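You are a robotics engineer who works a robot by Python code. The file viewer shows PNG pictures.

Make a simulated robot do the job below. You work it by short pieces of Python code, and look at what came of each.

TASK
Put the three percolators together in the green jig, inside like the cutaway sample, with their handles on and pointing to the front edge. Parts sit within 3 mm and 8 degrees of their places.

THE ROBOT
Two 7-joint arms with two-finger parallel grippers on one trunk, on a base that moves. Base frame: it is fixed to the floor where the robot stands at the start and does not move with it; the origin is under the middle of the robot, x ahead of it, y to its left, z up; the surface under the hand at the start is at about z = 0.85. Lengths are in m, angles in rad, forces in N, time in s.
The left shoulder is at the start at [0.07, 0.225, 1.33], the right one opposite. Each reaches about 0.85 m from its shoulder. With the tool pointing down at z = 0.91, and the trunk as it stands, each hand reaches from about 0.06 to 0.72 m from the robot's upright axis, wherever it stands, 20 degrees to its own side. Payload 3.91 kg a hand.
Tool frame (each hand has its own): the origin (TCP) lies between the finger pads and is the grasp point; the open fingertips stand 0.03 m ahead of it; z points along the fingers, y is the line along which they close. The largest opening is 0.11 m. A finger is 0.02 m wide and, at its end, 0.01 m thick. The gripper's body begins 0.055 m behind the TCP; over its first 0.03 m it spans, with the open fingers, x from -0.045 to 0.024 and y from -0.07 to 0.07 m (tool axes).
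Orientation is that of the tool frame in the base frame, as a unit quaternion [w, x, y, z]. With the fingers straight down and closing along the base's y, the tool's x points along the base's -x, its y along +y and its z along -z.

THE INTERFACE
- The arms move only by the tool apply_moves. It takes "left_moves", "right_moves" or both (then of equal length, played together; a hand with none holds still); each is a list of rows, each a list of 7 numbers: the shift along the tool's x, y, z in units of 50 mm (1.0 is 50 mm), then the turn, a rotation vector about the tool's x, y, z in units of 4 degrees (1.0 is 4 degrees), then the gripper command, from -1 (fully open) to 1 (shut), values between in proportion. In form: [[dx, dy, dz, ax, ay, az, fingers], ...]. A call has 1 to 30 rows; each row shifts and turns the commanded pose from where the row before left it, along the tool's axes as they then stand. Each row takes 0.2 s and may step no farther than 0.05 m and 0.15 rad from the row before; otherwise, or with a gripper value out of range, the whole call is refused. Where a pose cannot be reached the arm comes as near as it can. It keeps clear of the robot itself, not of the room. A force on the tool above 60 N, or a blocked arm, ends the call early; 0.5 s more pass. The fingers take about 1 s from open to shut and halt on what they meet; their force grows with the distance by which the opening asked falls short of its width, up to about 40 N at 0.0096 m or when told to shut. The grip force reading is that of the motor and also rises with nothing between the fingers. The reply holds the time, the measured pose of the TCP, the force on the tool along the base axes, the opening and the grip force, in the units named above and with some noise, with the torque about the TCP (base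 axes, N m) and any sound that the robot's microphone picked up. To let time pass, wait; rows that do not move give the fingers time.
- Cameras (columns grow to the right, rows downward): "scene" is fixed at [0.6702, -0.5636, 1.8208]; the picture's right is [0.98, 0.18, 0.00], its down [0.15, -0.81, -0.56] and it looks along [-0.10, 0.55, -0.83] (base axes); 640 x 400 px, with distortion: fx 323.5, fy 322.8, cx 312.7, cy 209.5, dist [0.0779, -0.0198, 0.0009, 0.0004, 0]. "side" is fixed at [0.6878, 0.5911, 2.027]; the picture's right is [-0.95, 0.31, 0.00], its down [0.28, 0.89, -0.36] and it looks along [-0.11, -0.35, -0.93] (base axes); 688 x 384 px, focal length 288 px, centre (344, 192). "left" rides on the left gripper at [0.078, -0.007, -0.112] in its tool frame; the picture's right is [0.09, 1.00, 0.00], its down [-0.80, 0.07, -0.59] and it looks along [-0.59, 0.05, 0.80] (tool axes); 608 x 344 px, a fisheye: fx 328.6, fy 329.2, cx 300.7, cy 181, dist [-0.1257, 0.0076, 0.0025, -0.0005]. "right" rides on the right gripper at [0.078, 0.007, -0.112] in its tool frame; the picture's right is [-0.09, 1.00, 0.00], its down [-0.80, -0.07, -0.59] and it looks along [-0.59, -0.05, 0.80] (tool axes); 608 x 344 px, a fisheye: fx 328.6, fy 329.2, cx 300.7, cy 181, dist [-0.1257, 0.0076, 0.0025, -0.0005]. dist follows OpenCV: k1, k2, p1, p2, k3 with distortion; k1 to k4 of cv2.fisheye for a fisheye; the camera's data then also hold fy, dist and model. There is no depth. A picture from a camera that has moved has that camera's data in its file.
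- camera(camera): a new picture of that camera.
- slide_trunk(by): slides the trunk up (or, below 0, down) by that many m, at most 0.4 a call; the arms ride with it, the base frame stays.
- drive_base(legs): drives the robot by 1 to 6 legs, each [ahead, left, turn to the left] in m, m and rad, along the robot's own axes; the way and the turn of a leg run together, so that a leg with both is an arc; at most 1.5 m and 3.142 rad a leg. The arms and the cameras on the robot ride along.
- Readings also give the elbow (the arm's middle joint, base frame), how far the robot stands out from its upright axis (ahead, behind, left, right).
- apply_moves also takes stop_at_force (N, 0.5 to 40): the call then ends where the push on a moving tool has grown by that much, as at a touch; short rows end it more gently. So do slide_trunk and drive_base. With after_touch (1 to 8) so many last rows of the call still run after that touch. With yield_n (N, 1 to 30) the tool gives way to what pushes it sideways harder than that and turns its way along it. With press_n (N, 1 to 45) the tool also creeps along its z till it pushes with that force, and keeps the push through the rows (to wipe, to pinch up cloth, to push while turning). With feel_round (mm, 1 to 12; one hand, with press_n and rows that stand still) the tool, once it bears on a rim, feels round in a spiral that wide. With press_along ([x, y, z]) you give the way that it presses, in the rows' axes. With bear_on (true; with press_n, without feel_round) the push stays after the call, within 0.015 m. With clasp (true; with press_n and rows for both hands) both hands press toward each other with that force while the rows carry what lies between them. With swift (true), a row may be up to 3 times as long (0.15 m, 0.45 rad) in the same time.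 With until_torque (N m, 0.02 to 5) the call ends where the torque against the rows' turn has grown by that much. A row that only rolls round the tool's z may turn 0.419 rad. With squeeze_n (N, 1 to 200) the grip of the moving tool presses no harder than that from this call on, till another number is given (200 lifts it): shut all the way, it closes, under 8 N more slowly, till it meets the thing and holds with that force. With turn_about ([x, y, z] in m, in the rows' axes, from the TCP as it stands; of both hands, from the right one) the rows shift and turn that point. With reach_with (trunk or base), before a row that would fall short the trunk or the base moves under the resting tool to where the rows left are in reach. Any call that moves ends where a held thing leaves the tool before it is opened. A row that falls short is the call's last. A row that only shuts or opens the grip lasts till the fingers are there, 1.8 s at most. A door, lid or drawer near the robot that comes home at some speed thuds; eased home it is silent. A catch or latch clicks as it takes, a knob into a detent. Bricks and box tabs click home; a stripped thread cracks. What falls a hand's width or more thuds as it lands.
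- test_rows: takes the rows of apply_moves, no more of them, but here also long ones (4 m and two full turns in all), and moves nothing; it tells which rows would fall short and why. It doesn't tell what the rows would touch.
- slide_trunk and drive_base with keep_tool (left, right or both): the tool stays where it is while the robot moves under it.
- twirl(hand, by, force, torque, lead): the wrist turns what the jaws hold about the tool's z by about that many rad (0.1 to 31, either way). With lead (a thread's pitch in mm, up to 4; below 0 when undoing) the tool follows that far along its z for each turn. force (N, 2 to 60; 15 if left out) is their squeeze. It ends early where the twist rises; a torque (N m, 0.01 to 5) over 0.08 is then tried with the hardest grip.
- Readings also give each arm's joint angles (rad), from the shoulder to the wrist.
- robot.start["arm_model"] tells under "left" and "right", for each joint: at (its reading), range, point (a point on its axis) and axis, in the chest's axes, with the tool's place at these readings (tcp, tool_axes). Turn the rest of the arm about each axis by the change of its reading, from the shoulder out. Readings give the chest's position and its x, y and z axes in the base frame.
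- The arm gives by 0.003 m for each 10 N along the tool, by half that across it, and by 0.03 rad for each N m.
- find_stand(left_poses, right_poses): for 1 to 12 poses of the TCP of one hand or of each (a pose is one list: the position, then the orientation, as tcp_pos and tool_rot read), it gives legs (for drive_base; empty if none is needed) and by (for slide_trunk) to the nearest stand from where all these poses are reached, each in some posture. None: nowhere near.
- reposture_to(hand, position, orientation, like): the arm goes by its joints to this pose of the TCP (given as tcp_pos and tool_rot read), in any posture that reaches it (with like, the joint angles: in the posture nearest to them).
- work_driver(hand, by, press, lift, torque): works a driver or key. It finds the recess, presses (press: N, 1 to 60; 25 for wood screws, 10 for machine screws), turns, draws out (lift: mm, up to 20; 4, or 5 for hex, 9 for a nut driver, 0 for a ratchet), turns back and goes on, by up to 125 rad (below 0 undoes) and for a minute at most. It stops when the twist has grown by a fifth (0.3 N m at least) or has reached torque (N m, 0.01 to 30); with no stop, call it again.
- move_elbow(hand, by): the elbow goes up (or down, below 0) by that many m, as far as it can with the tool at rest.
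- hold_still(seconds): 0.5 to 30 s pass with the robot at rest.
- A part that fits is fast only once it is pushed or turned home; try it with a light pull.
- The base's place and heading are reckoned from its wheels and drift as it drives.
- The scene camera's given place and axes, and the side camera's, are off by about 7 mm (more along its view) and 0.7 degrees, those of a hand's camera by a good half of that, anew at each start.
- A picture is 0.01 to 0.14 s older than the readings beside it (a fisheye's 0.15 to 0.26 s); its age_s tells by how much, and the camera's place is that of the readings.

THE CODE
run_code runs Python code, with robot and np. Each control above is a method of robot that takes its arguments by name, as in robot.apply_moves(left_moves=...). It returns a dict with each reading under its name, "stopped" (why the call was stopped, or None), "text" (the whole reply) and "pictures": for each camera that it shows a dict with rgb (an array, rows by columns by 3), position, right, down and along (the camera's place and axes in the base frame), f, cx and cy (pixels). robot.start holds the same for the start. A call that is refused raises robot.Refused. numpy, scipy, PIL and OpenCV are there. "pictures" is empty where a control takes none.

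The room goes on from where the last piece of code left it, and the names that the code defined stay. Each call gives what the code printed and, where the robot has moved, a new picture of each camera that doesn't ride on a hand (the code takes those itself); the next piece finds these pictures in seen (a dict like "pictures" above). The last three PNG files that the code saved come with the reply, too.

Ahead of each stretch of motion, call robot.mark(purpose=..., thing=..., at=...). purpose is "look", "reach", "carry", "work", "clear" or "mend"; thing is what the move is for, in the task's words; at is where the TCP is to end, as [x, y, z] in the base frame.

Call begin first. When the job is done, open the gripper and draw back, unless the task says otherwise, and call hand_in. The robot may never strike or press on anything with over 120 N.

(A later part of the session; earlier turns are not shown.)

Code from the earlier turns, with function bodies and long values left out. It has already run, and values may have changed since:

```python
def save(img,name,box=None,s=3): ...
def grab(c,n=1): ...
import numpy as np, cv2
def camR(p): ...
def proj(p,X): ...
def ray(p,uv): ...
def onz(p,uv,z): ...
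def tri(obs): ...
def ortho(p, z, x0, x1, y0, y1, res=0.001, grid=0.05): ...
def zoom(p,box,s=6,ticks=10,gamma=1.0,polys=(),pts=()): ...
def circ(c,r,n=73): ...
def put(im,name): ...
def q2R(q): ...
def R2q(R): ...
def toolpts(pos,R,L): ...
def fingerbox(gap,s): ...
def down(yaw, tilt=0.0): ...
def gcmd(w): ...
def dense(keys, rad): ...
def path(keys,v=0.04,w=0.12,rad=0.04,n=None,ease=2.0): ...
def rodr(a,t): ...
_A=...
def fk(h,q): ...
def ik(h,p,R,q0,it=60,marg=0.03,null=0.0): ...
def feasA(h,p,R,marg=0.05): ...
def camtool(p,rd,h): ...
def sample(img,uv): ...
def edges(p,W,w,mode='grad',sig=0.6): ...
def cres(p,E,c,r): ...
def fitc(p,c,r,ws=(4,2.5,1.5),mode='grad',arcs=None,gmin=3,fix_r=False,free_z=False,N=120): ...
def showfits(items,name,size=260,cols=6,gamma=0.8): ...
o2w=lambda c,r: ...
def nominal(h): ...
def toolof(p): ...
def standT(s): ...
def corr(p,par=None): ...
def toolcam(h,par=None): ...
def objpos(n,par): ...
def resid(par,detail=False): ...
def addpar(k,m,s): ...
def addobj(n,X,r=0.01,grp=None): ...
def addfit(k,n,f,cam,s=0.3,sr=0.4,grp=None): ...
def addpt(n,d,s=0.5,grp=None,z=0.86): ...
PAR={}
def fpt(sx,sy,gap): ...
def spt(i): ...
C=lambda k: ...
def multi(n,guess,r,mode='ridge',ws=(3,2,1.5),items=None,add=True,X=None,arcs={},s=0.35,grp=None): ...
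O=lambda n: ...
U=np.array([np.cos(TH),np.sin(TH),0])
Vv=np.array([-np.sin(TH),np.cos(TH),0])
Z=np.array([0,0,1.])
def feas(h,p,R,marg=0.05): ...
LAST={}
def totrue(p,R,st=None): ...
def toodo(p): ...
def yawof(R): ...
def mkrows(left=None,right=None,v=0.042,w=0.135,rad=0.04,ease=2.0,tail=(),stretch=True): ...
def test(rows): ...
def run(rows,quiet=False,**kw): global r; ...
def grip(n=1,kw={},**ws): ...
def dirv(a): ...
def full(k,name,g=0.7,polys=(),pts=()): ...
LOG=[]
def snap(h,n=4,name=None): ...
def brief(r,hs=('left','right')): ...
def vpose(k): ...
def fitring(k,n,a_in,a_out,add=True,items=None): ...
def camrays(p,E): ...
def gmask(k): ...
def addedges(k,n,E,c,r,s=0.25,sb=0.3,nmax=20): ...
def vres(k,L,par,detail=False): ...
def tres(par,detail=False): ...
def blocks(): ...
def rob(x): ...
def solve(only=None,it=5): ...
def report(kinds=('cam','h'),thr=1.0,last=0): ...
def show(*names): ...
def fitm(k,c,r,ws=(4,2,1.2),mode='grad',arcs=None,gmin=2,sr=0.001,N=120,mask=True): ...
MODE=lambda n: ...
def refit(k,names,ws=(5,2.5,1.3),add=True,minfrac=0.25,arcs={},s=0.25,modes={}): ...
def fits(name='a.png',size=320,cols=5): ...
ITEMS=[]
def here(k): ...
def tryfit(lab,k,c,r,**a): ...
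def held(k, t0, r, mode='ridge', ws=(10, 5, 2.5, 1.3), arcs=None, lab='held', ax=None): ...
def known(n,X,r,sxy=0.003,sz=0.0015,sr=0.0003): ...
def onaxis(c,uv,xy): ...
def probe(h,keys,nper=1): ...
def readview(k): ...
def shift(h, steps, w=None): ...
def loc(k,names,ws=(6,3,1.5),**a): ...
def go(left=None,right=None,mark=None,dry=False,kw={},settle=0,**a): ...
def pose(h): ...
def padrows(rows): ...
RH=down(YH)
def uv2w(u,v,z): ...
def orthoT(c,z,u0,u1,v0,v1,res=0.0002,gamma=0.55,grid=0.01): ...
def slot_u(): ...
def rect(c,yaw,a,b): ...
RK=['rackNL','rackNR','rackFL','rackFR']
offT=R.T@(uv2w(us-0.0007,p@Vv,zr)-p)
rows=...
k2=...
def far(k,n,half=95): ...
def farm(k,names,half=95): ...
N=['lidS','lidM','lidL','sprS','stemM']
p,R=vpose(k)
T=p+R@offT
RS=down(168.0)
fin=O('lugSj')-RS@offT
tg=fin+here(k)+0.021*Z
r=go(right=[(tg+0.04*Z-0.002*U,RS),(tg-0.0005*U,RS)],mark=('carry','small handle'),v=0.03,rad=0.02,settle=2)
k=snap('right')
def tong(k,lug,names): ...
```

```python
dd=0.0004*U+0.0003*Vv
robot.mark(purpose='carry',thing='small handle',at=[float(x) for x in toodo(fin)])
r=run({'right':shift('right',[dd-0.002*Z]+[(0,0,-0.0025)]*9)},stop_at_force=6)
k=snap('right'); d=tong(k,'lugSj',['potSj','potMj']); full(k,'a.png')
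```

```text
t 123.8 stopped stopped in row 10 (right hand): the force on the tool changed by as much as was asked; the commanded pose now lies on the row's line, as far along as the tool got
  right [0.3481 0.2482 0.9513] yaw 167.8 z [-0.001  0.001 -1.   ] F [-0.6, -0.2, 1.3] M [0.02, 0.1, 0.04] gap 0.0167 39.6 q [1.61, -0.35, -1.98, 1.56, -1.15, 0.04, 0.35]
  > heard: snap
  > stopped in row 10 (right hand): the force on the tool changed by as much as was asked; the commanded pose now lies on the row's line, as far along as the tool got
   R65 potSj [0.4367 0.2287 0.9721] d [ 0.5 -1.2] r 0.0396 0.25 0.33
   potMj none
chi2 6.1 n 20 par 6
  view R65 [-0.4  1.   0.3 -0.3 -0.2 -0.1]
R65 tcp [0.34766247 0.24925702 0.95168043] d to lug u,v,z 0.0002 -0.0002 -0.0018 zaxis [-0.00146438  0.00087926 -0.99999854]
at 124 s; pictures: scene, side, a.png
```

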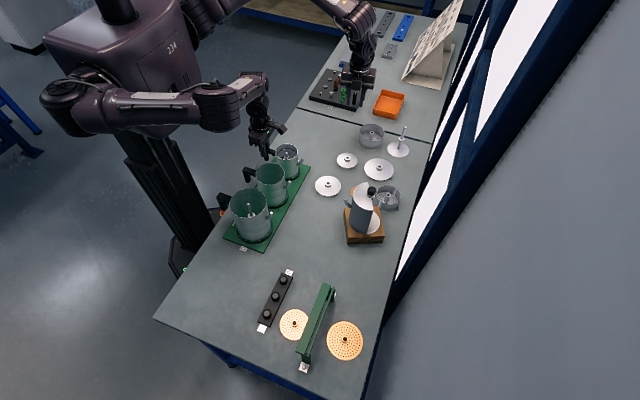

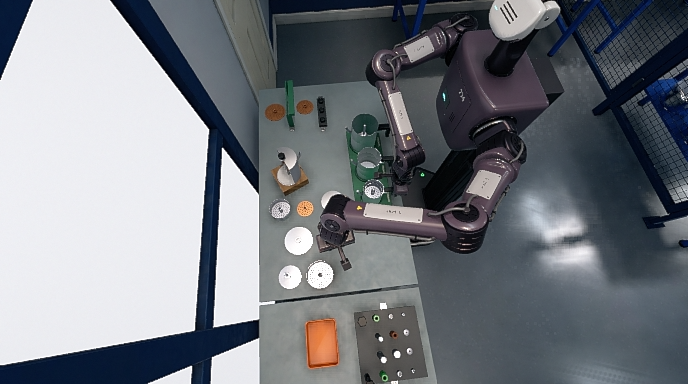

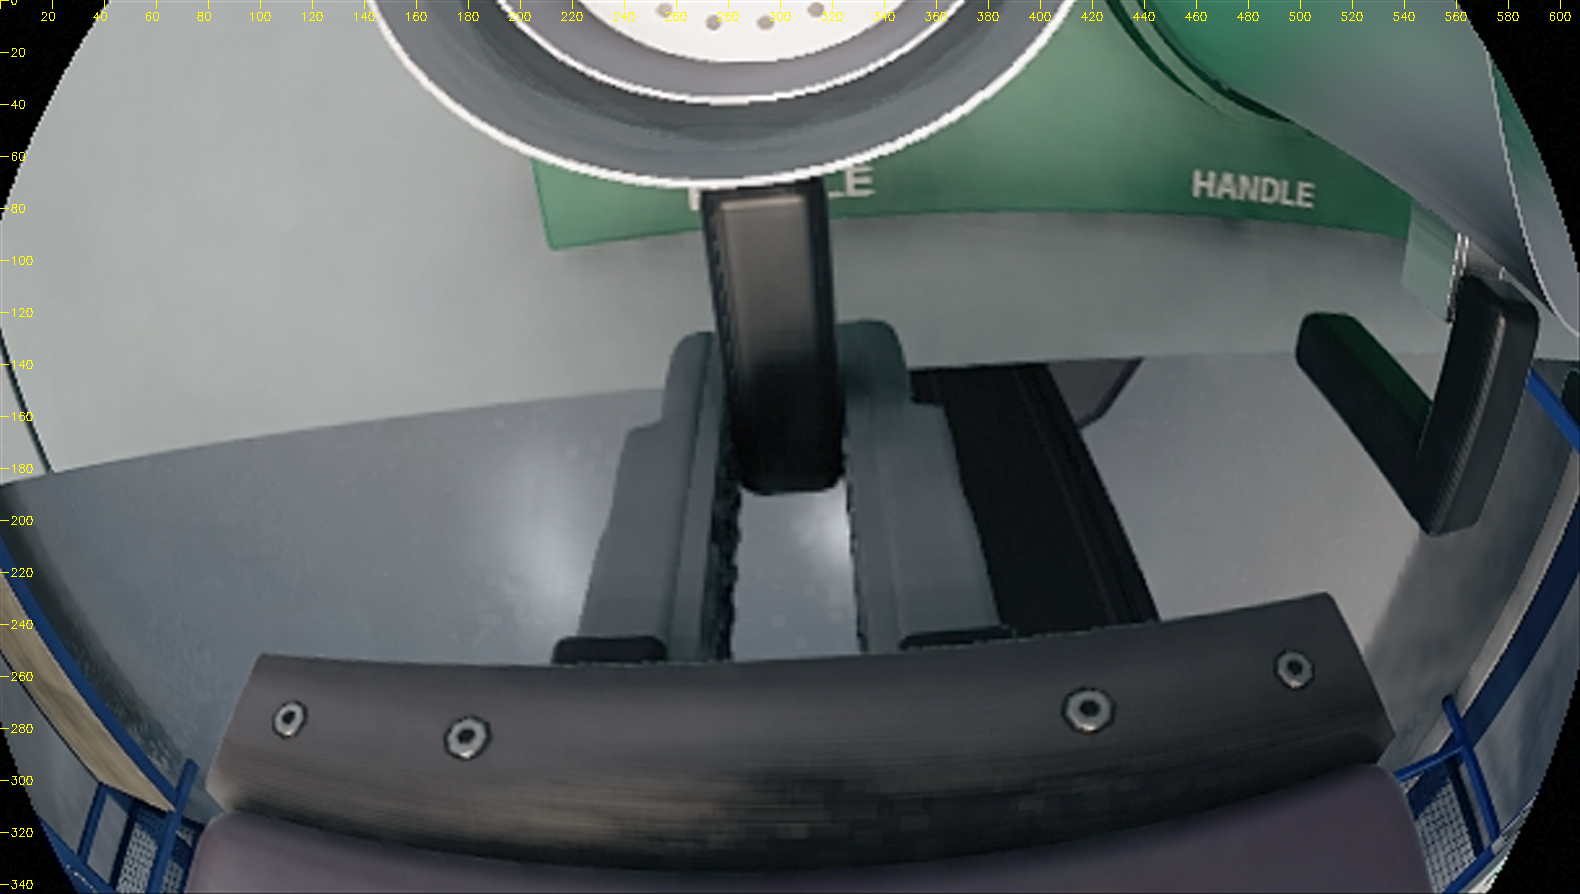

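```python
ks=snap('scene'); kd=snap('side')
ub=0.242
edge=[np.array([uv2w(u,v,0.8535) for v in np.linspace(-0.35,0.7,30)]) for u in (0.242,0.842)]
wall=[np.array([uv2w(0.90,v,z) for v in np.linspace(-0.35,1.0,30)]) for z in (0.85,1.0,1.15)]
put(zoom(C(ks),(0,0,640,400),2.4,20,0.6,polys=edge+wall),'a.png')
put(zoom(C(kd),(100,0,600,384),3,20,0.6,polys=edge+wall),'b.png')
```

```text
at 124 s; pictures: a.png, b.png
```

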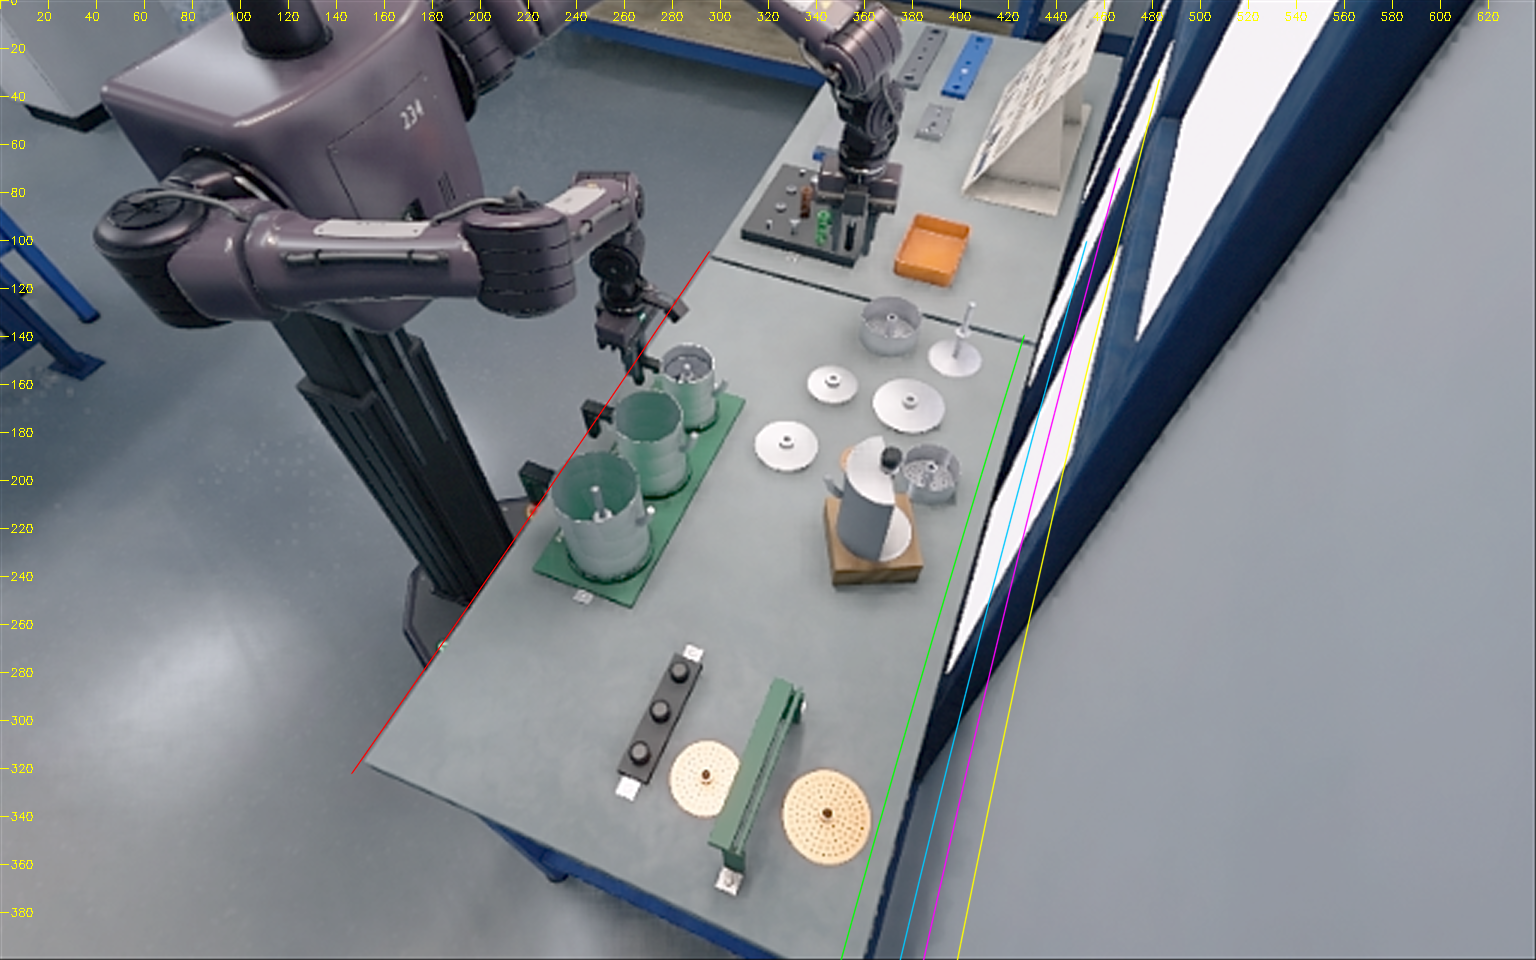

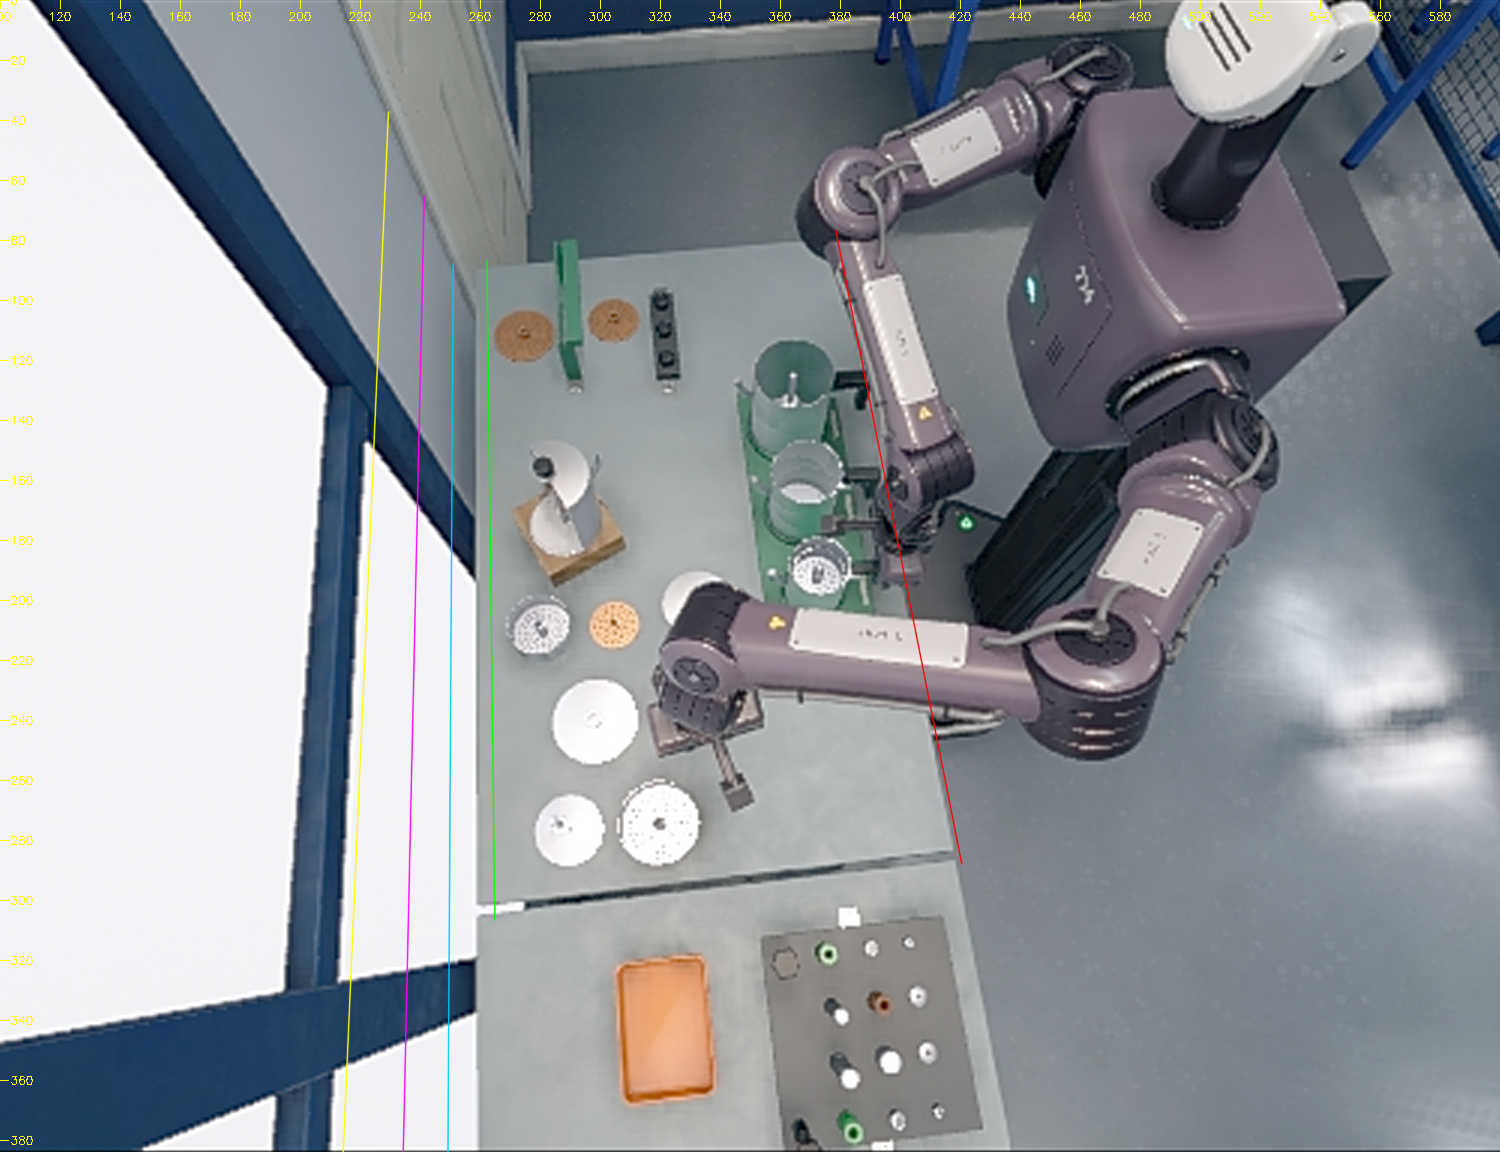

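```python
s=open('lib.py').read(); i=s.find('def tri'); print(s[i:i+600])
def T2(a,b):
    o=[];d=[]
    for c,uv in (a,b): o.append(np.array(c['position'])); x=ray(c,np.array(uv,float)); d.append(x/np.linalg.norm(x))
    A=np.c_[d[0],-d[1]]; t=np.linalg.lstsq(A,o[1]-o[0],rcond=None)[0]; P=o[0]+t[0]*d[0]; Q=o[1]+t[1]*d[1]
    X=(P+Q)/2; return np.round([X@U,X@Vv,X[2],np.linalg.norm(P-Q)],3)
print(T2((C(ks),(474,142)),(C(kd),(210,129))))
print(T2((C(ks),(490,49)),(C(kd),(195,330))))
print(T2((C(ks),(466,101)),(C(kd),(213,328))))
print(T2((C(ks),(394,281)),(C(kd),(259,192))))
print(T2((C(ks),(441,190)),(C(kd),(222,147))))
cols=[np.array([uv2w(u,0.162+v,z) for z in np.linspace(0.3,1.13,12)]) for u,v in [(0.10,-0.07),(0.10,0.07),(0.05,-0.07),(0.05,0.07)]]
put(zoom(C(ks),(100,100,260,280),5,10,0.45,polys=cols),'a.png')
put(zoom(C('R62'),(280,60,480,260),5,10,0.4,polys=cols),'b.png')
put(zoom(C(kd),(400,130,500,230),8,10,0.4,polys=cols),'c.png')
```

```text
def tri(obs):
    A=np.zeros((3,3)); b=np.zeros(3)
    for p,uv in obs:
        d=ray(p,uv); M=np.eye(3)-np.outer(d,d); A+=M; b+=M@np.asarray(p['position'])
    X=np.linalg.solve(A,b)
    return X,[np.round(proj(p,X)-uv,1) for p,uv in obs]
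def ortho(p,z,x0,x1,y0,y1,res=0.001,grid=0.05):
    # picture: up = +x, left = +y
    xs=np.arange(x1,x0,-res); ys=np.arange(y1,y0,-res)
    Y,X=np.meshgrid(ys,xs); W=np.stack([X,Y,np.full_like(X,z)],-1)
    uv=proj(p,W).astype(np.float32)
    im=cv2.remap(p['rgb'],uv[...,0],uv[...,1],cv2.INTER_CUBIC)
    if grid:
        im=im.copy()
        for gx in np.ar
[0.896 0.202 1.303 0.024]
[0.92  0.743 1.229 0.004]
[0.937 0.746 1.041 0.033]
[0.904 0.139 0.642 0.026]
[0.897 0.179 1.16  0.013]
at 124 s; pictures: a.png, b.png, c.png
```

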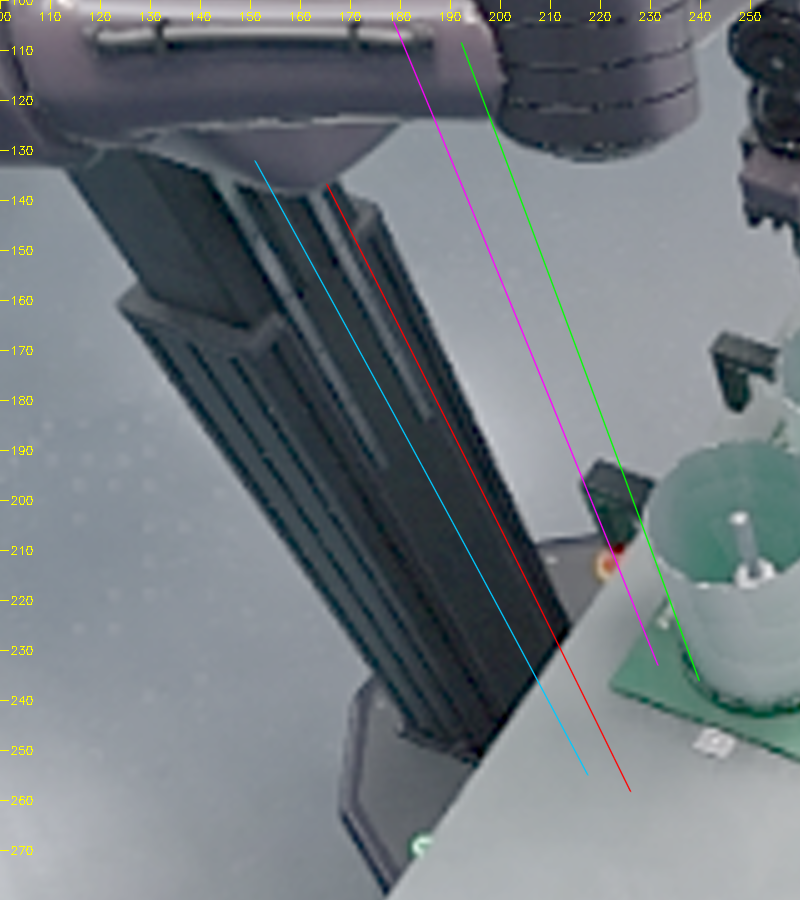

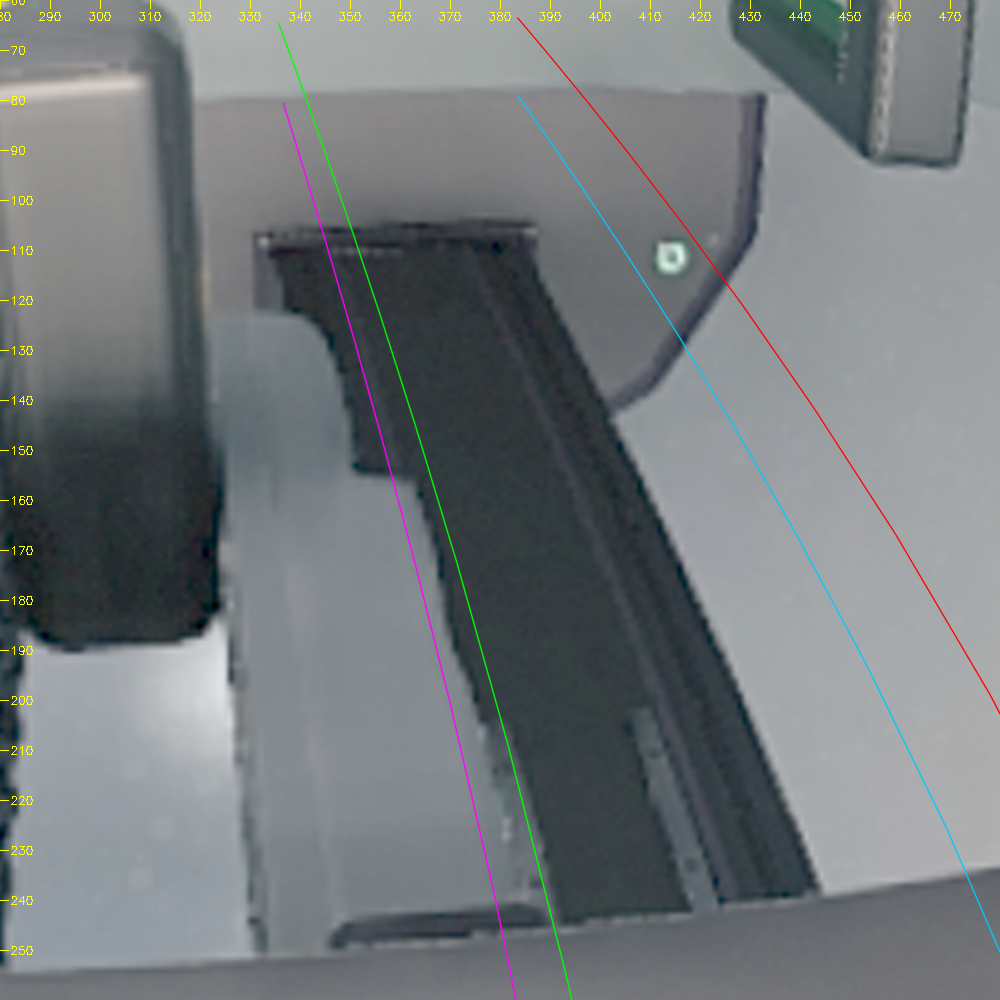

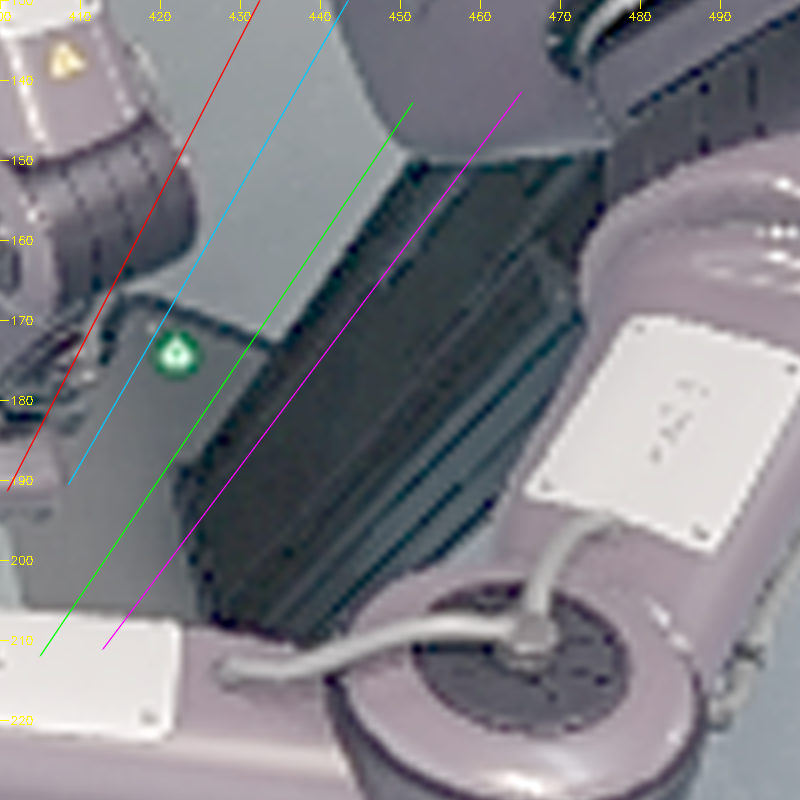

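```python
p,R=pose('right')
def pr(h,u0,keys,nper=2):
    t=probe(h,[(np.array(a)-u0*U,b) for a,b in keys],nper); return t[:260]
for u0 in (0.10,0.12,0.135,0.15):
    print('u0',u0)
    pre=[(p+0.12*Z+u0*U,RH),(uv2w(0.30+u0,0.0,1.08),RH)]
    for tilt in (0,-4,-8):
        print('  sprL',tilt,pr('right',u0,pre+[(uv2w(0.784,-0.1874,1.03),down(168,tilt)),(uv2w(0.784,-0.1874,0.885),down(168,tilt))]))
    for yaw in (168,125,80):
        print('  pots',yaw,pr('right',u0,pre+[(uv2w(0.381,0.0387,1.10),down(yaw)),(uv2w(0.381,0.0387,1.0),down(yaw)),(uv2w(0.381,0.1835,1.09),down(yaw)),(uv2w(0.381,0.1835,0.99),down(yaw)),(uv2w(0.381,0.3134,1.08),down(yaw)),(uv2w(0.381,0.3134,0.99),down(yaw))]))
```

```text
u0 0.1
  sprL 0 right hand would fall short: row 6, 7, 8 (row 6: joint 3 at its end (1 is at the shoulder); short by 0.017 m and 0.0 rad; the last pose is in reach with the trunk moved by -0.05 m; with reach_with the robot looks for a place from which the rows are in reach)
  sprL -4 right hand would fall short: row 7, 8 (row 7: joint 3 at its end (1 is at the shoulder); short by 0.013 m and 0.0 rad; the last pose is in reach with the trunk moved by -0.05 m; with reach_with the robot looks for a place from which the rows are in reach)
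  sprL -8 right hand would fall short: row 8 (row 8: joint 3 at its end (1 is at the shoulder); short by 0.013 m and 0.0 rad; another posture of the arm reaches the last pose; with reach_with the robot looks for a place from which the rows are in reach)
  pots 168 every row is in reach
  pots 125 every row is in reach
  pots 80 every row is in reach
u0 0.12
  sprL 0 right hand would fall short: row 7, 8 (row 7: joint 3 at its end (1 is at the shoulder); short by 0.013 m and 0.0 rad; another posture of the arm reaches the last pose; with reach_with the robot looks for a place from which the rows are in reach)
  sprL -4 right hand would fall short: row 8 (row 8: joint 3 at its end (1 is at the shoulder); short by 0.006 m and 0.0 rad; another posture of the arm reaches the last pose; with reach_with the robot looks for a place from which the rows are in reach)
  sprL -8 every row is in reach
  pots 168 right hand would fall short: row 5, 6 (row 5: joint 4, 5 at its end (1 is at the shoulder); short by 0.007 m and 0.0 rad; another posture of the arm reaches the last pose; with reach_with the robot looks for a place from which the rows are in reach)
  pots 125 right hand would fall short: row 5, 6 (row 5: joint 4, 5 at its end (1 is at the shoulder); short by 0.006 m and 0.052 rad; another posture of the arm reaches the last pose; with reach_with the robot looks for a place from which the rows are in reach)
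  pots 80 right hand would fall short: row 5, 6, 7 (row 5: joint 4, 5 at its end (1 is at the shoulder); short by 0.006 m and 0.105 rad; another posture of the arm reaches the last pose; with reach_with the robot looks for a place from which the rows are in reach)
u0 0.135
  sprL 0 right hand would fall short: row 8 (row 8: joint 3 at its end (1 is at the shoulder); short by 0.013 m and 0.0 rad; another posture of the arm reaches the last pose; with reach_with the robot looks for a place from which the rows are in reach)
  sprL -4 every row is in reach
  sprL -8 every row is in reach
  pots 168 right hand would fall short: row 5, 6, 7 (row 5: joint 4, 5 at its end (1 is at the shoulder); short by 0.019 m and 0.0 rad; another posture of the arm reaches the last pose; with reach_with the robot looks for a place from which the rows are in reach)
  pots 125 right hand would fall short: row 5, 6, 7 (row 5: joint 4, 5 at its end (1 is at the shoulder); short by 0.017 m and 0.175 rad; another posture of the arm reaches the last pose; with reach_with the robot looks for a place from which the rows are in reach)
  pots 80 right hand would fall short: row 5, 6, 7 (row 5: joint 4, 5 at its end (1 is at the shoulder); short by 0.018 m and 0.384 rad; another posture of the arm reaches the last pose; with reach_with the robot looks for a place from which the rows are in reach)
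u0 0.15
  sprL 0 every row is in reach
  sprL -4 every row is in reach
  sprL -8 every row is in reach
  pots 168 right hand would fall short: row 5, 6, 7, 8 (row 5: joint 4, 5 at its end (1 is at the shoulder); short by 0.025 m and 0.0 rad; the last pose is in reach with the trunk moved by -0.05 m; with reach_with the robot looks for a place from which the rows are in re
  pots 125 right hand would fall short: row 5, 6, 7, 8 (row 5: joint 4, 5 at its end (1 is at the shoulder); short by 0.026 m and 0.227 rad; another posture of the arm reaches the last pose; with reach_with the robot looks for a place from which the rows are in reach)
  pots 80 right hand would fall short: row 5, 6, 7, 8 (row 5: joint 4, 5 at its end (1 is at the shoulder); short by 0.025 m and 0.436 rad; another posture of the arm reaches the last pose; with reach_with the robot looks for a place from which the rows are in reach)
at 124 s; pictures: scene, side
```

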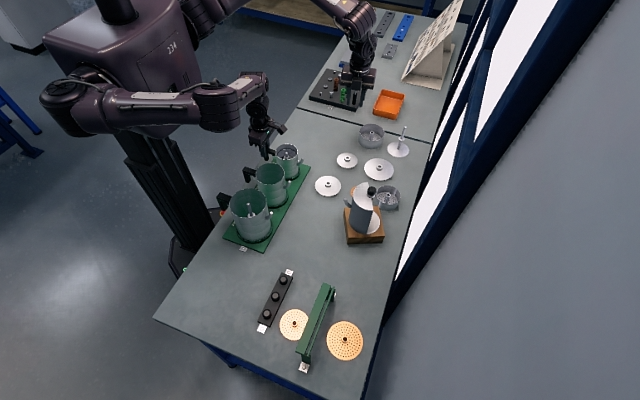

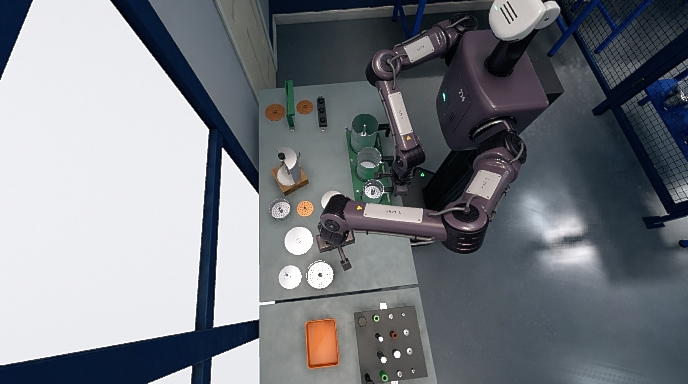

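```python
print(_A['right']['lo'],_A['right']['hi'])
for u0 in (0.11,0.115):
    print('u0',u0)
    pre=[(p+0.12*Z+u0*U,RH),(uv2w(0.6357,-0.2,1.03),RH)]
    for tilt in (-6,-8,-10,-12):
        for yaw in (168,):
            ks_=pre+[(uv2w(0.784,-0.1874,1.03),down(yaw,tilt)),(uv2w(0.784,-0.1874,0.886),down(yaw,tilt))]
            print('  sprL',tilt,yaw,pr('right',u0,ks_,6))
    for yaw in (168,125,80):
        R_=down(yaw,-8)
        print('  potL',yaw,pr('right',u0,pre+[(uv2w(0.42,0.0,1.07),R_),(uv2w(0.381,0.0387,1.07),R_),(uv2w(0.381,0.0387,1.0),R_)],4))
    for yaw in (168,125,80):
        R_=down(yaw,0)
        print('  knobL',yaw,pr('right',u0,pre+[(uv2w(0.42,0.0,1.10),R_),(uv2w(0.381,0.0387,1.10),R_),(uv2w(0.381,0.0387,1.05),R_)],4))
```

```text
[-1.15192 -0.40143 -2.56563  0.03491 -1.46608 -2.00713 -3.00197] [2.96706 2.56563 2.56563 2.51327 1.46608 2.00713 3.00197]
u0 0.11
  sprL -6 168 right hand would fall short: row 24 (row 24: joint 3 at its end (1 is at the shoulder); short by 0.012 m and 0.0 rad; another posture of the arm reaches the last pose; with reach_with the robot looks for a place from which the rows are in reach)
  sprL -8 168 every row is in reach
  sprL -10 168 every row is in reach
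  sprL -12 168 every row is in reach
  potL 168 right hand would fall short: row 13, 14, 15, 16, 17, 18 (row 13: joint 4, 5 at its end (1 is at the shoulder); short by 0.015 m and 0.0 rad; another posture of the arm reaches the last pose; with reach_with the robot looks for a place from which the rows are i
  potL 125 right hand would fall short: row 15, 16 (row 15: joint 4, 5 at its end (1 is at the shoulder); short by 0.008 m and 0.0 rad; another posture of the arm reaches the last pose; with reach_with the robot looks for a place from which the rows are in reach)
  potL 80 every row is in reach
  knobL 168 right hand would fall short: row 15, 16, 17 (row 15: joint 4, 5 at its end (1 is at the shoulder); short by 0.005 m and 0.0 rad; another posture of the arm reaches the last pose; with reach_with the robot looks for a place from which the rows are in reach)
  knobL 125 right hand would fall short: row 15, 16, 17 (row 15: joint 4, 5 at its end (1 is at the shoulder); short by 0.005 m and 0.0 rad; another posture of the arm reaches the last pose; with reach_with the robot looks for a place from which the rows are in reach)
  knobL 80 right hand would fall short: row 15, 16, 17 (row 15: joint 4, 5 at its end (1 is at the shoulder); short by 0.005 m and 0.0 rad; another posture of the arm reaches the last pose; with reach_with the robot looks for a place from which the rows are in reach)
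u0 0.115
  sprL -6 168 every row is in reach
  sprL -8 168 every row is in reach
  sprL -10 168 every row is in reach
  sprL -12 168 every row is in reach
  potL 168 right hand would fall short: row 12, 13, 14, 15, 16, 17, 18, 19 (row 12: joint 4, 5 at its end (1 is at the shoulder); short by 0.01 m and 0.0 rad; another posture of the arm reaches the last pose; with reach_with the robot looks for a place from which the row
  potL 125 right hand would fall short: row 14, 15, 16, 17 (row 14: joint 4, 5 at its end (1 is at the shoulder); short by 0.008 m and 0.0 rad; another posture of the arm reaches the last pose; with reach_with the robot looks for a place from which the rows are in reach)
  potL 80 every row is in reach
  knobL 168 right hand would fall short: row 15, 16, 17, 18, 19 (row 15: joint 4, 5 at its end (1 is at the shoulder); short by 0.016 m and 0.0 rad; another posture of the arm reaches the last pose; with reach_with the robot looks for a place from which the rows are in re
  knobL 125 right hand would fall short: row 15, 16, 17, 18, 19 (row 15: joint 4, 5 at its end (1 is at the shoulder); short by 0.016 m and 0.0 rad; another posture of the arm reaches the last pose; with reach_with the robot looks for a place from which the rows are in re
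  knobL 80 right hand would fall short: row 15, 16, 17, 18 (row 15: joint 4, 5 at its end (1 is at the shoulder); short by 0.015 m and 0.0 rad; another posture of the arm reaches the last pose; with reach_with the robot looks for a place from which the rows are in reach)
at 124 s; pictures: scene, side
```

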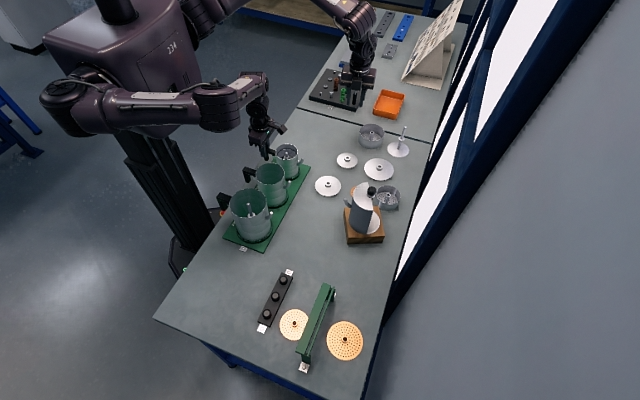

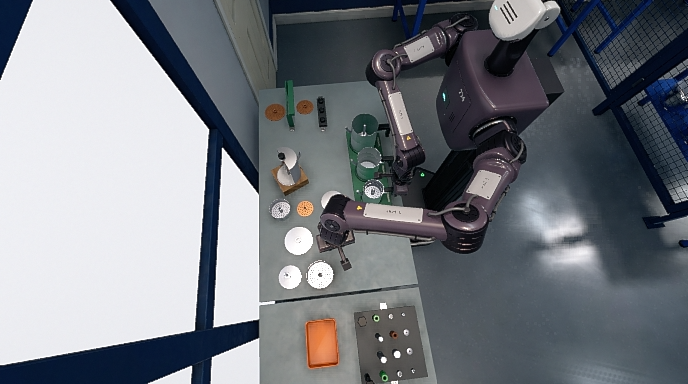

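```python
for L in LOG[:40]:
    if 'left_tcp_pos' in L: 
        R_=q2R(L['left_tool_rot']); print(L['clock'],L['left_tcp_pos'],round(yawof(R_)),np.round(R_[:,2],2),L['left_finger_gap'],L['left_ft_force'])
show('stemM','topS','topL','tubeS')
p,R=pose('right'); u0=0.11
robot.mark(purpose='clear',thing='small handle',at=[float(x) for x in toodo(p+0.1*Z)])
grip(right=0.03)
RSt=down(-5,8)
tgL=np.r_[O('stemM')[:2],0.957]-0.075*RSt[:,2]
rows=go(right=[(p+0.115*Z,RH,0.03),(uv2w(0.36,0.12,1.08),RH),(uv2w(0.6357-u0,-0.2007,1.04),RH),(uv2w(0.6357-u0,-0.2007,1.02),RH)],
     left=[(tgL-u0*U,RSt,0.03)],rad=[0.04,0.08,0.02],dry=True)
print(tgL)
```

```text
15.0 [0.4175, -0.0029, 1.0348] -42 [ 0.    0.01 -1.  ] 0.0024 [-0.4, -0.3, -4.5]
16.7 [0.4171, 0.0006, 1.0085] -42 [-0.  0. -1.] 0.0024 [-0.5, 2.5, 7.3]
18.9 [0.4167, 0.0023, 1.0073] -42 [-0.    0.01 -1.  ] 0.0205 [0.2, 0.0, 0.2]
22.2 [0.5487, 0.0203, 1.0151] -102 [-0. -0. -1.] 0.1029 [0.3, -0.7, 0.1]
24.0 [0.5474, 0.0188, 0.9598] -102 [ 0.   -0.01 -1.  ] 0.0939 [-0.4, 0.3, -0.2]
25.1 [0.5474, 0.0191, 0.9602] -102 [ 0. -0. -1.] 0.0797 [0.1, 0.6, 0.2]
29.5 [0.4381, 0.2319, 0.9928] -12 [ 0. -0. -1.] 0.0795 [0.3, 0.4, -3.1]
31.9 [0.4364, 0.2293, 0.9732] -10 [ 0.01 -0.   -1.  ] 0.0795 [1.4, 0.3, 0.8]
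32.7 [0.4367, 0.2291, 0.9724] -10 [ 0.01 -0.   -1.  ] 0.0995 [0.6, -0.4, 0.8]
36.4 [0.4235, 0.4932, 0.9751] -20 [-0. -0. -1.] 0.0345 [0.9, 0.6, 0.1]
37.9 [0.4232, 0.4935, 0.9752] -20 [-0. -0. -1.] 0.0345 [0.9, -0.4, -0.4]
38.7 [0.4234, 0.4932, 0.9751] -20 [-0. -0. -1.] 0.0345 [-0.3, 0.6, 0.9]
42.0 [0.4234, 0.4933, 0.9752] -20 [-0. -0. -1.] 0.0345 [0.1, -0.1, -0.3]
43.9 [0.4234, 0.4933, 0.9751] -20 [-0. -0. -1.] 0.0345 [-0.3, -0.1, -0.4]
44.8 [0.4232, 0.4932, 0.9753] -20 [-0. -0. -1.] 0.0345 [0.6, 0.4, 0.0]
48.6 [0.4263, 0.493, 0.8986] -20 [-0.    0.01 -1.  ] 0.0265 [-0.6, -0.1, -0.3]
50.4 [0.4262, 0.4925, 0.8988] -20 [-0.    0.01 -1.  ] 0.0147 [-0.5, -0.2, 0.2]
51.6 [0.4269, 0.4925, 0.8965] -20 [-0.    0.01 -1.  ] 0.0147 [0.6, 0.3, 0.9]
52.4 [0.4268, 0.4925, 0.8967] -20 [-0.    0.01 -1.  ] 0.0147 [-0.3, 0.5, -0.5]
57.3 [0.4372, 0.2299, 1.0292] -20 [-0. -0. -1.] 0.0147 [-0.3, -0.1, -0.9]
61.2 [0.4358, 0.2323, 0.9585] -20 [-0. -0. -1.] 0.0147 [0.8, 0.1, 0.1]
61.9 [0.4363, 0.2294, 0.9594] -20 [-0.  0. -1.] 0.0147 [0.1, 0.1, -0.8]
62.7 [0.4351, 0.2288, 0.9602] -20 [-0.  0. -1.] 0.0256 [-0.6, 0.0, -0.9]
67.1 [0.5515, 0.3781, 1.0913] -80 [ 0. -0. -1.] 0.0347 [-0.2, 0.4, -1.1]
69.2 [0.5517, 0.3784, 1.0911] -80 [ 0. -0. -1.] 0.0347 [0.2, 0.7, 0.4]
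70.7 [0.5519, 0.3781, 1.0908] -80 [ 0. -0. -1.] 0.0347 [0.9, 0.7, 0.3]
71.5 [0.5518, 0.3784, 1.0908] -80 [ 0. -0. -1.] 0.0347 [0.8, -0.5, -1.2]
76.3 [0.5517, 0.3776, 1.0912] -80 [ 0. -0. -1.] 0.0347 [0.4, -0.6, -0.3]
77.7 [0.5517, 0.3776, 1.0911] -80 [ 0. -0. -1.] 0.0347 [-0.3, -0.8, 0.0]
78.5 [0.5518, 0.3776, 1.0912] -80 [ 0. -0. -1.] 0.0347 [0.2, 0.5, 0.1]
82.8 [0.5516, 0.3782, 1.0909] -80 [ 0. -0. -1.] 0.0347 [0.0, -0.4, -0.8]
83.8 [0.5517, 0.3783, 1.0909] -80 [ 0. -0. -1.] 0.0347 [-0.1, -0.1, 0.7]
86.7 [0.5516, 0.3782, 1.0909] -80 [ 0. -0. -1.] 0.0347 [0.4, 1.7, 0.0]
87.4 [0.5518, 0.3793, 1.0908] -80 [ 0.  0. -1.] 0.0347 [0.0, -0.1, -0.1]
91.8 [0.5516, 0.379, 1.0911] -80 [ 0. -0. -1.] 0.0347 [0.5, -0.3, 0.7]
93.4 [0.5515, 0.379, 1.0912] -80 [ 0. -0. -1.] 0.0347 [-0.5, 0.3, -0.4]
94.2 [0.5515, 0.379, 1.0912] -80 [ 0. -0. -1.] 0.0347 [0.4, 0.0, -0.3]
99.0 [0.5514, 0.3795, 1.091] -80 [ 0. -0. -1.] 0.0347 [-0.4, -0.3, 0.0]
101.2 [0.5517, 0.3794, 1.0908] -80 [ 0.  0. -1.] 0.0347 [-0.5, 0.0, 0.3]
101.9 [0.5515, 0.3795, 1.0911] -80 [ 0. -0. -1.] 0.0347 [-1.4, -0.5, -0.9]
stemM [850.  438.6 854.1  44. ] +- [  0.7   0.7 200.    0.6]
topS [ 552.5 -112.5  953.    10. ] +- [ 0.3  0.3  0.9 50. ]
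topL [ 348.4 -264.   994.    10. ] +- [ 0.4  0.4  0.8 50. ]
tubeS [424.9 492.7 886.2  10. ] +- [ 0.5  0.5  0.9 50. ]
t 124.5 stopped None
  right [0.348  0.2476 0.9513] yaw 167.8 z [-0.003 -0.001 -1.   ] F [0.4, -0.2, -0.4] M [-0.01, 0.03, 0.01] gap 0.0301 0.1 q [1.61, -0.35, -1.98, 1.55, -1.15, 0.04, 0.35]
rows 19 every row is in reach
[0.83962154 0.43947035 1.03127011]
at 125 s; pictures: scene, side
```

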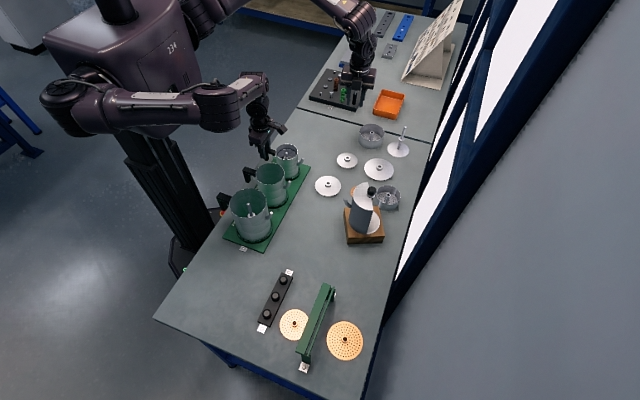

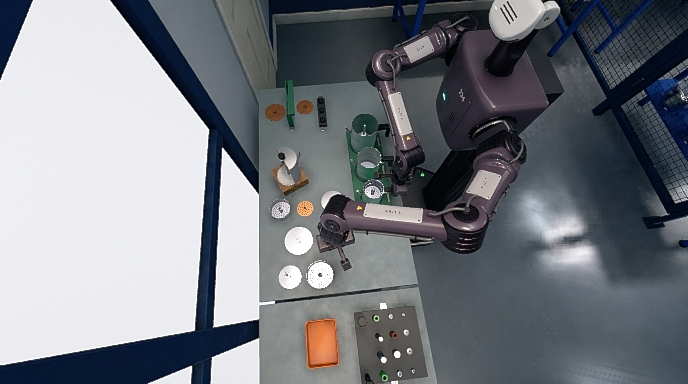

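```python
robot.mark(purpose='reach',thing='medium stem',at=[float(x) for x in toodo(np.r_[O('stemM')[:2],0.957])])
r=run(rows)
k=snap('right'); k2=snap('left')
print(probe('left',[(np.r_[O('stemM')[:2],0.955]-u0*U,RSt)],4))
print(probe('left',[(uv2w(0.7757-u0,0.3234,1.0),down(-15,10)),(uv2w(0.7757-u0,0.3234,0.905),down(-15,10))],4))
for yaw in (-30,-60,-90):
    R_=down(yaw,8); print(yaw,probe('left',[(uv2w(0.5-u0,0.35,1.12),R_),(uv2w(0.381-u0,0.1835,1.12),R_),(uv2w(0.381-u0,0.1835,0.965),R_)],4))
full(k2,'a.png',0.8)
```

```text
t 129.4 stopped None
  left [0.7315 0.4615 1.0315] yaw -5.1 z [ 0.136 -0.014 -0.991] F [-0.7, 1.2, 0.7] M [-0.02, 0.01, 0.01] gap 0.0305 0.1 q [1.74, 0.75, -2.1, 0.9, -1.17, 0.31, 1.9]
  right [ 0.4763 -0.3024  1.0196] yaw 168.4 z [ 0.004  0.003 -1.   ] F [0.2, -0.8, 0.4] M [-0.01, 0.01, 0.01] gap 0.0301 0.1 q [1.93, 0.88, -2.27, 1.48, -1.16, 0.26, -1.0]
every row is in reach
every row is in reach
-30 left hand would fall short: row 7, 8, 9, 10, 11, 12 (row 7: joint 5, 7 at its end (1 is at the shoulder); short by 0.04 m and 0.0 rad; another posture of the arm reaches the last pose; with reach_with the robot looks for a place from which the rows are in reach)
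-60 every row is in reach
-90 every row is in reach
at 129 s; pictures: scene, side, a.png
```

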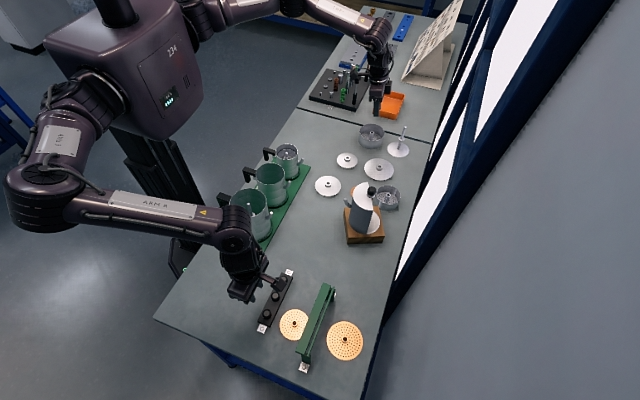

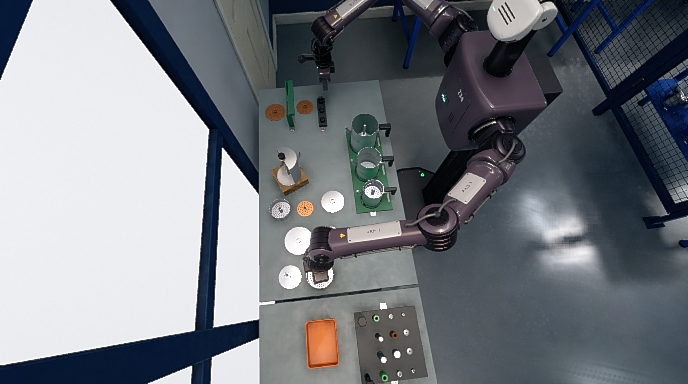

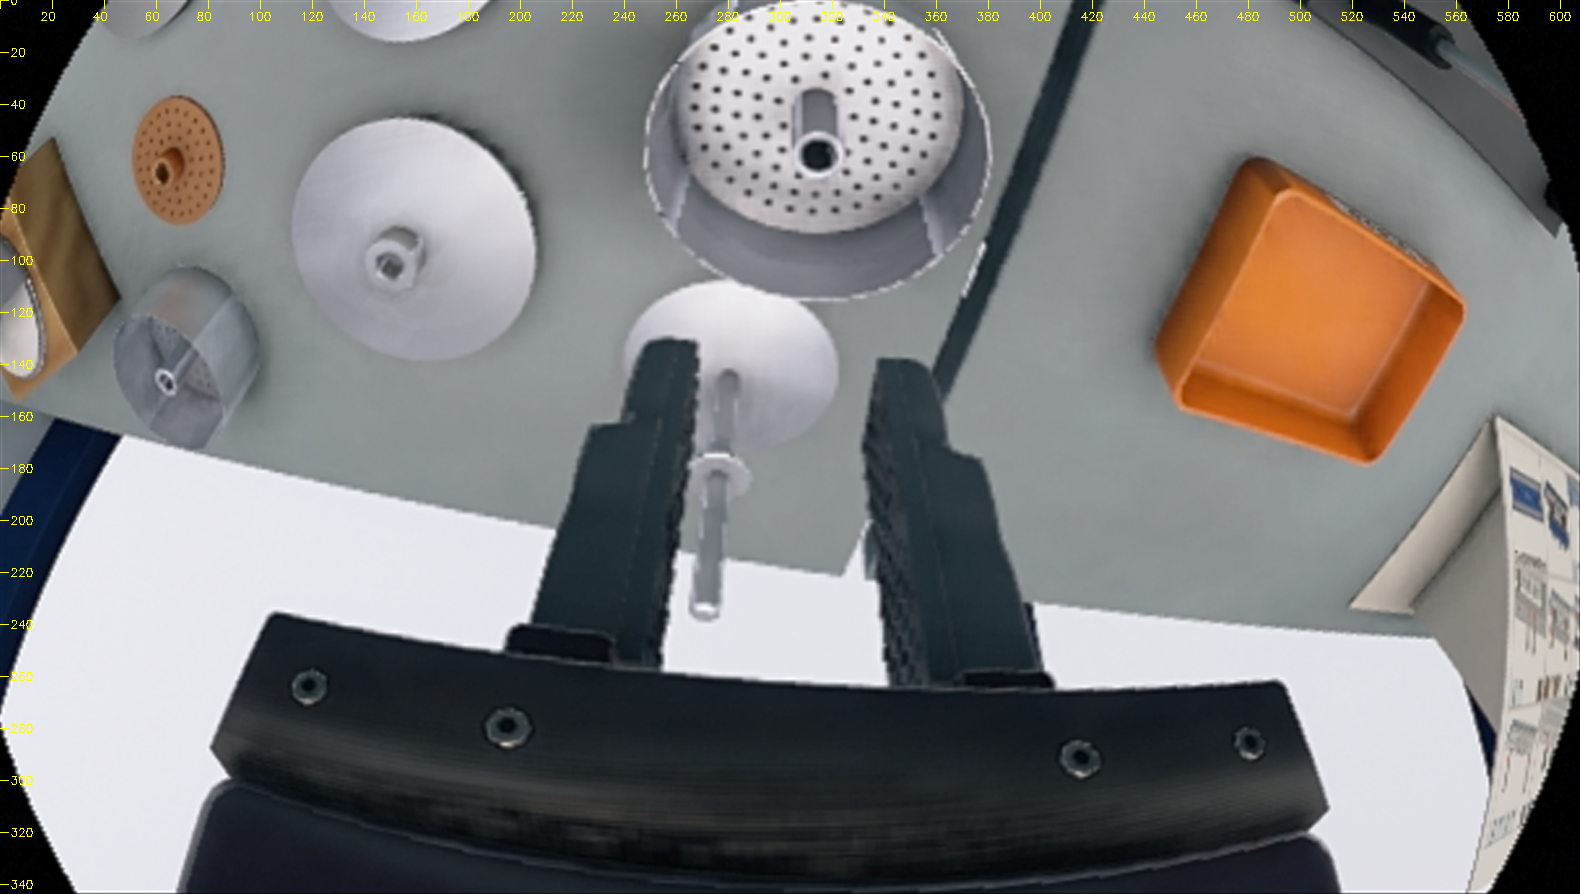

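```python
kA,kAr=k2,k
r=robot.drive_base(legs=[[0.11,0.0,0.0]]); LAST.update(r)
STAND=2; addpar(('stand',2),PAR['stand',1].copy(),[0.005,0.005,0.01]); brief(r); print(r['robot x, y, heading'])
k=snap('right'); k2=snap('left'); print(kA,kAr,k,k2)
full(k,'a.png',0.8,polys=[circ(O(n),PAR['obj',n][3]) for n in ['sprM','sprL']],pts=[O(n) for n in RK])
full(k2,'b.png',0.8,polys=[circ(O(n),PAR['obj',n][3]) for n in ['stemM','lidL','sprS']])
```

```text
t 131.4 stopped None
  left [0.8386 0.4395 1.0309] yaw -5.0 z [ 0.135 -0.014 -0.991] F [-0.1, 1.1, -0.3] M [0.01, -0.01, 0.01] gap 0.0305 0.1 q [1.74, 0.75, -2.1, 0.91, -1.17, 0.3, 1.9]
  right [ 0.5822 -0.3237  1.0191] yaw 168.4 z [ 0.003  0.003 -1.   ] F [0.1, 0.7, -0.6] M [0.01, 0.01, 0.01] gap 0.0301 0.1 q [1.93, 0.88, -2.27, 1.48, -1.17, 0.26, -1.0]
[0.1355, 0.1364, -0.199]
L69 R68 R70 L71
at 131 s; pictures: scene, side, a.png, b.png
```

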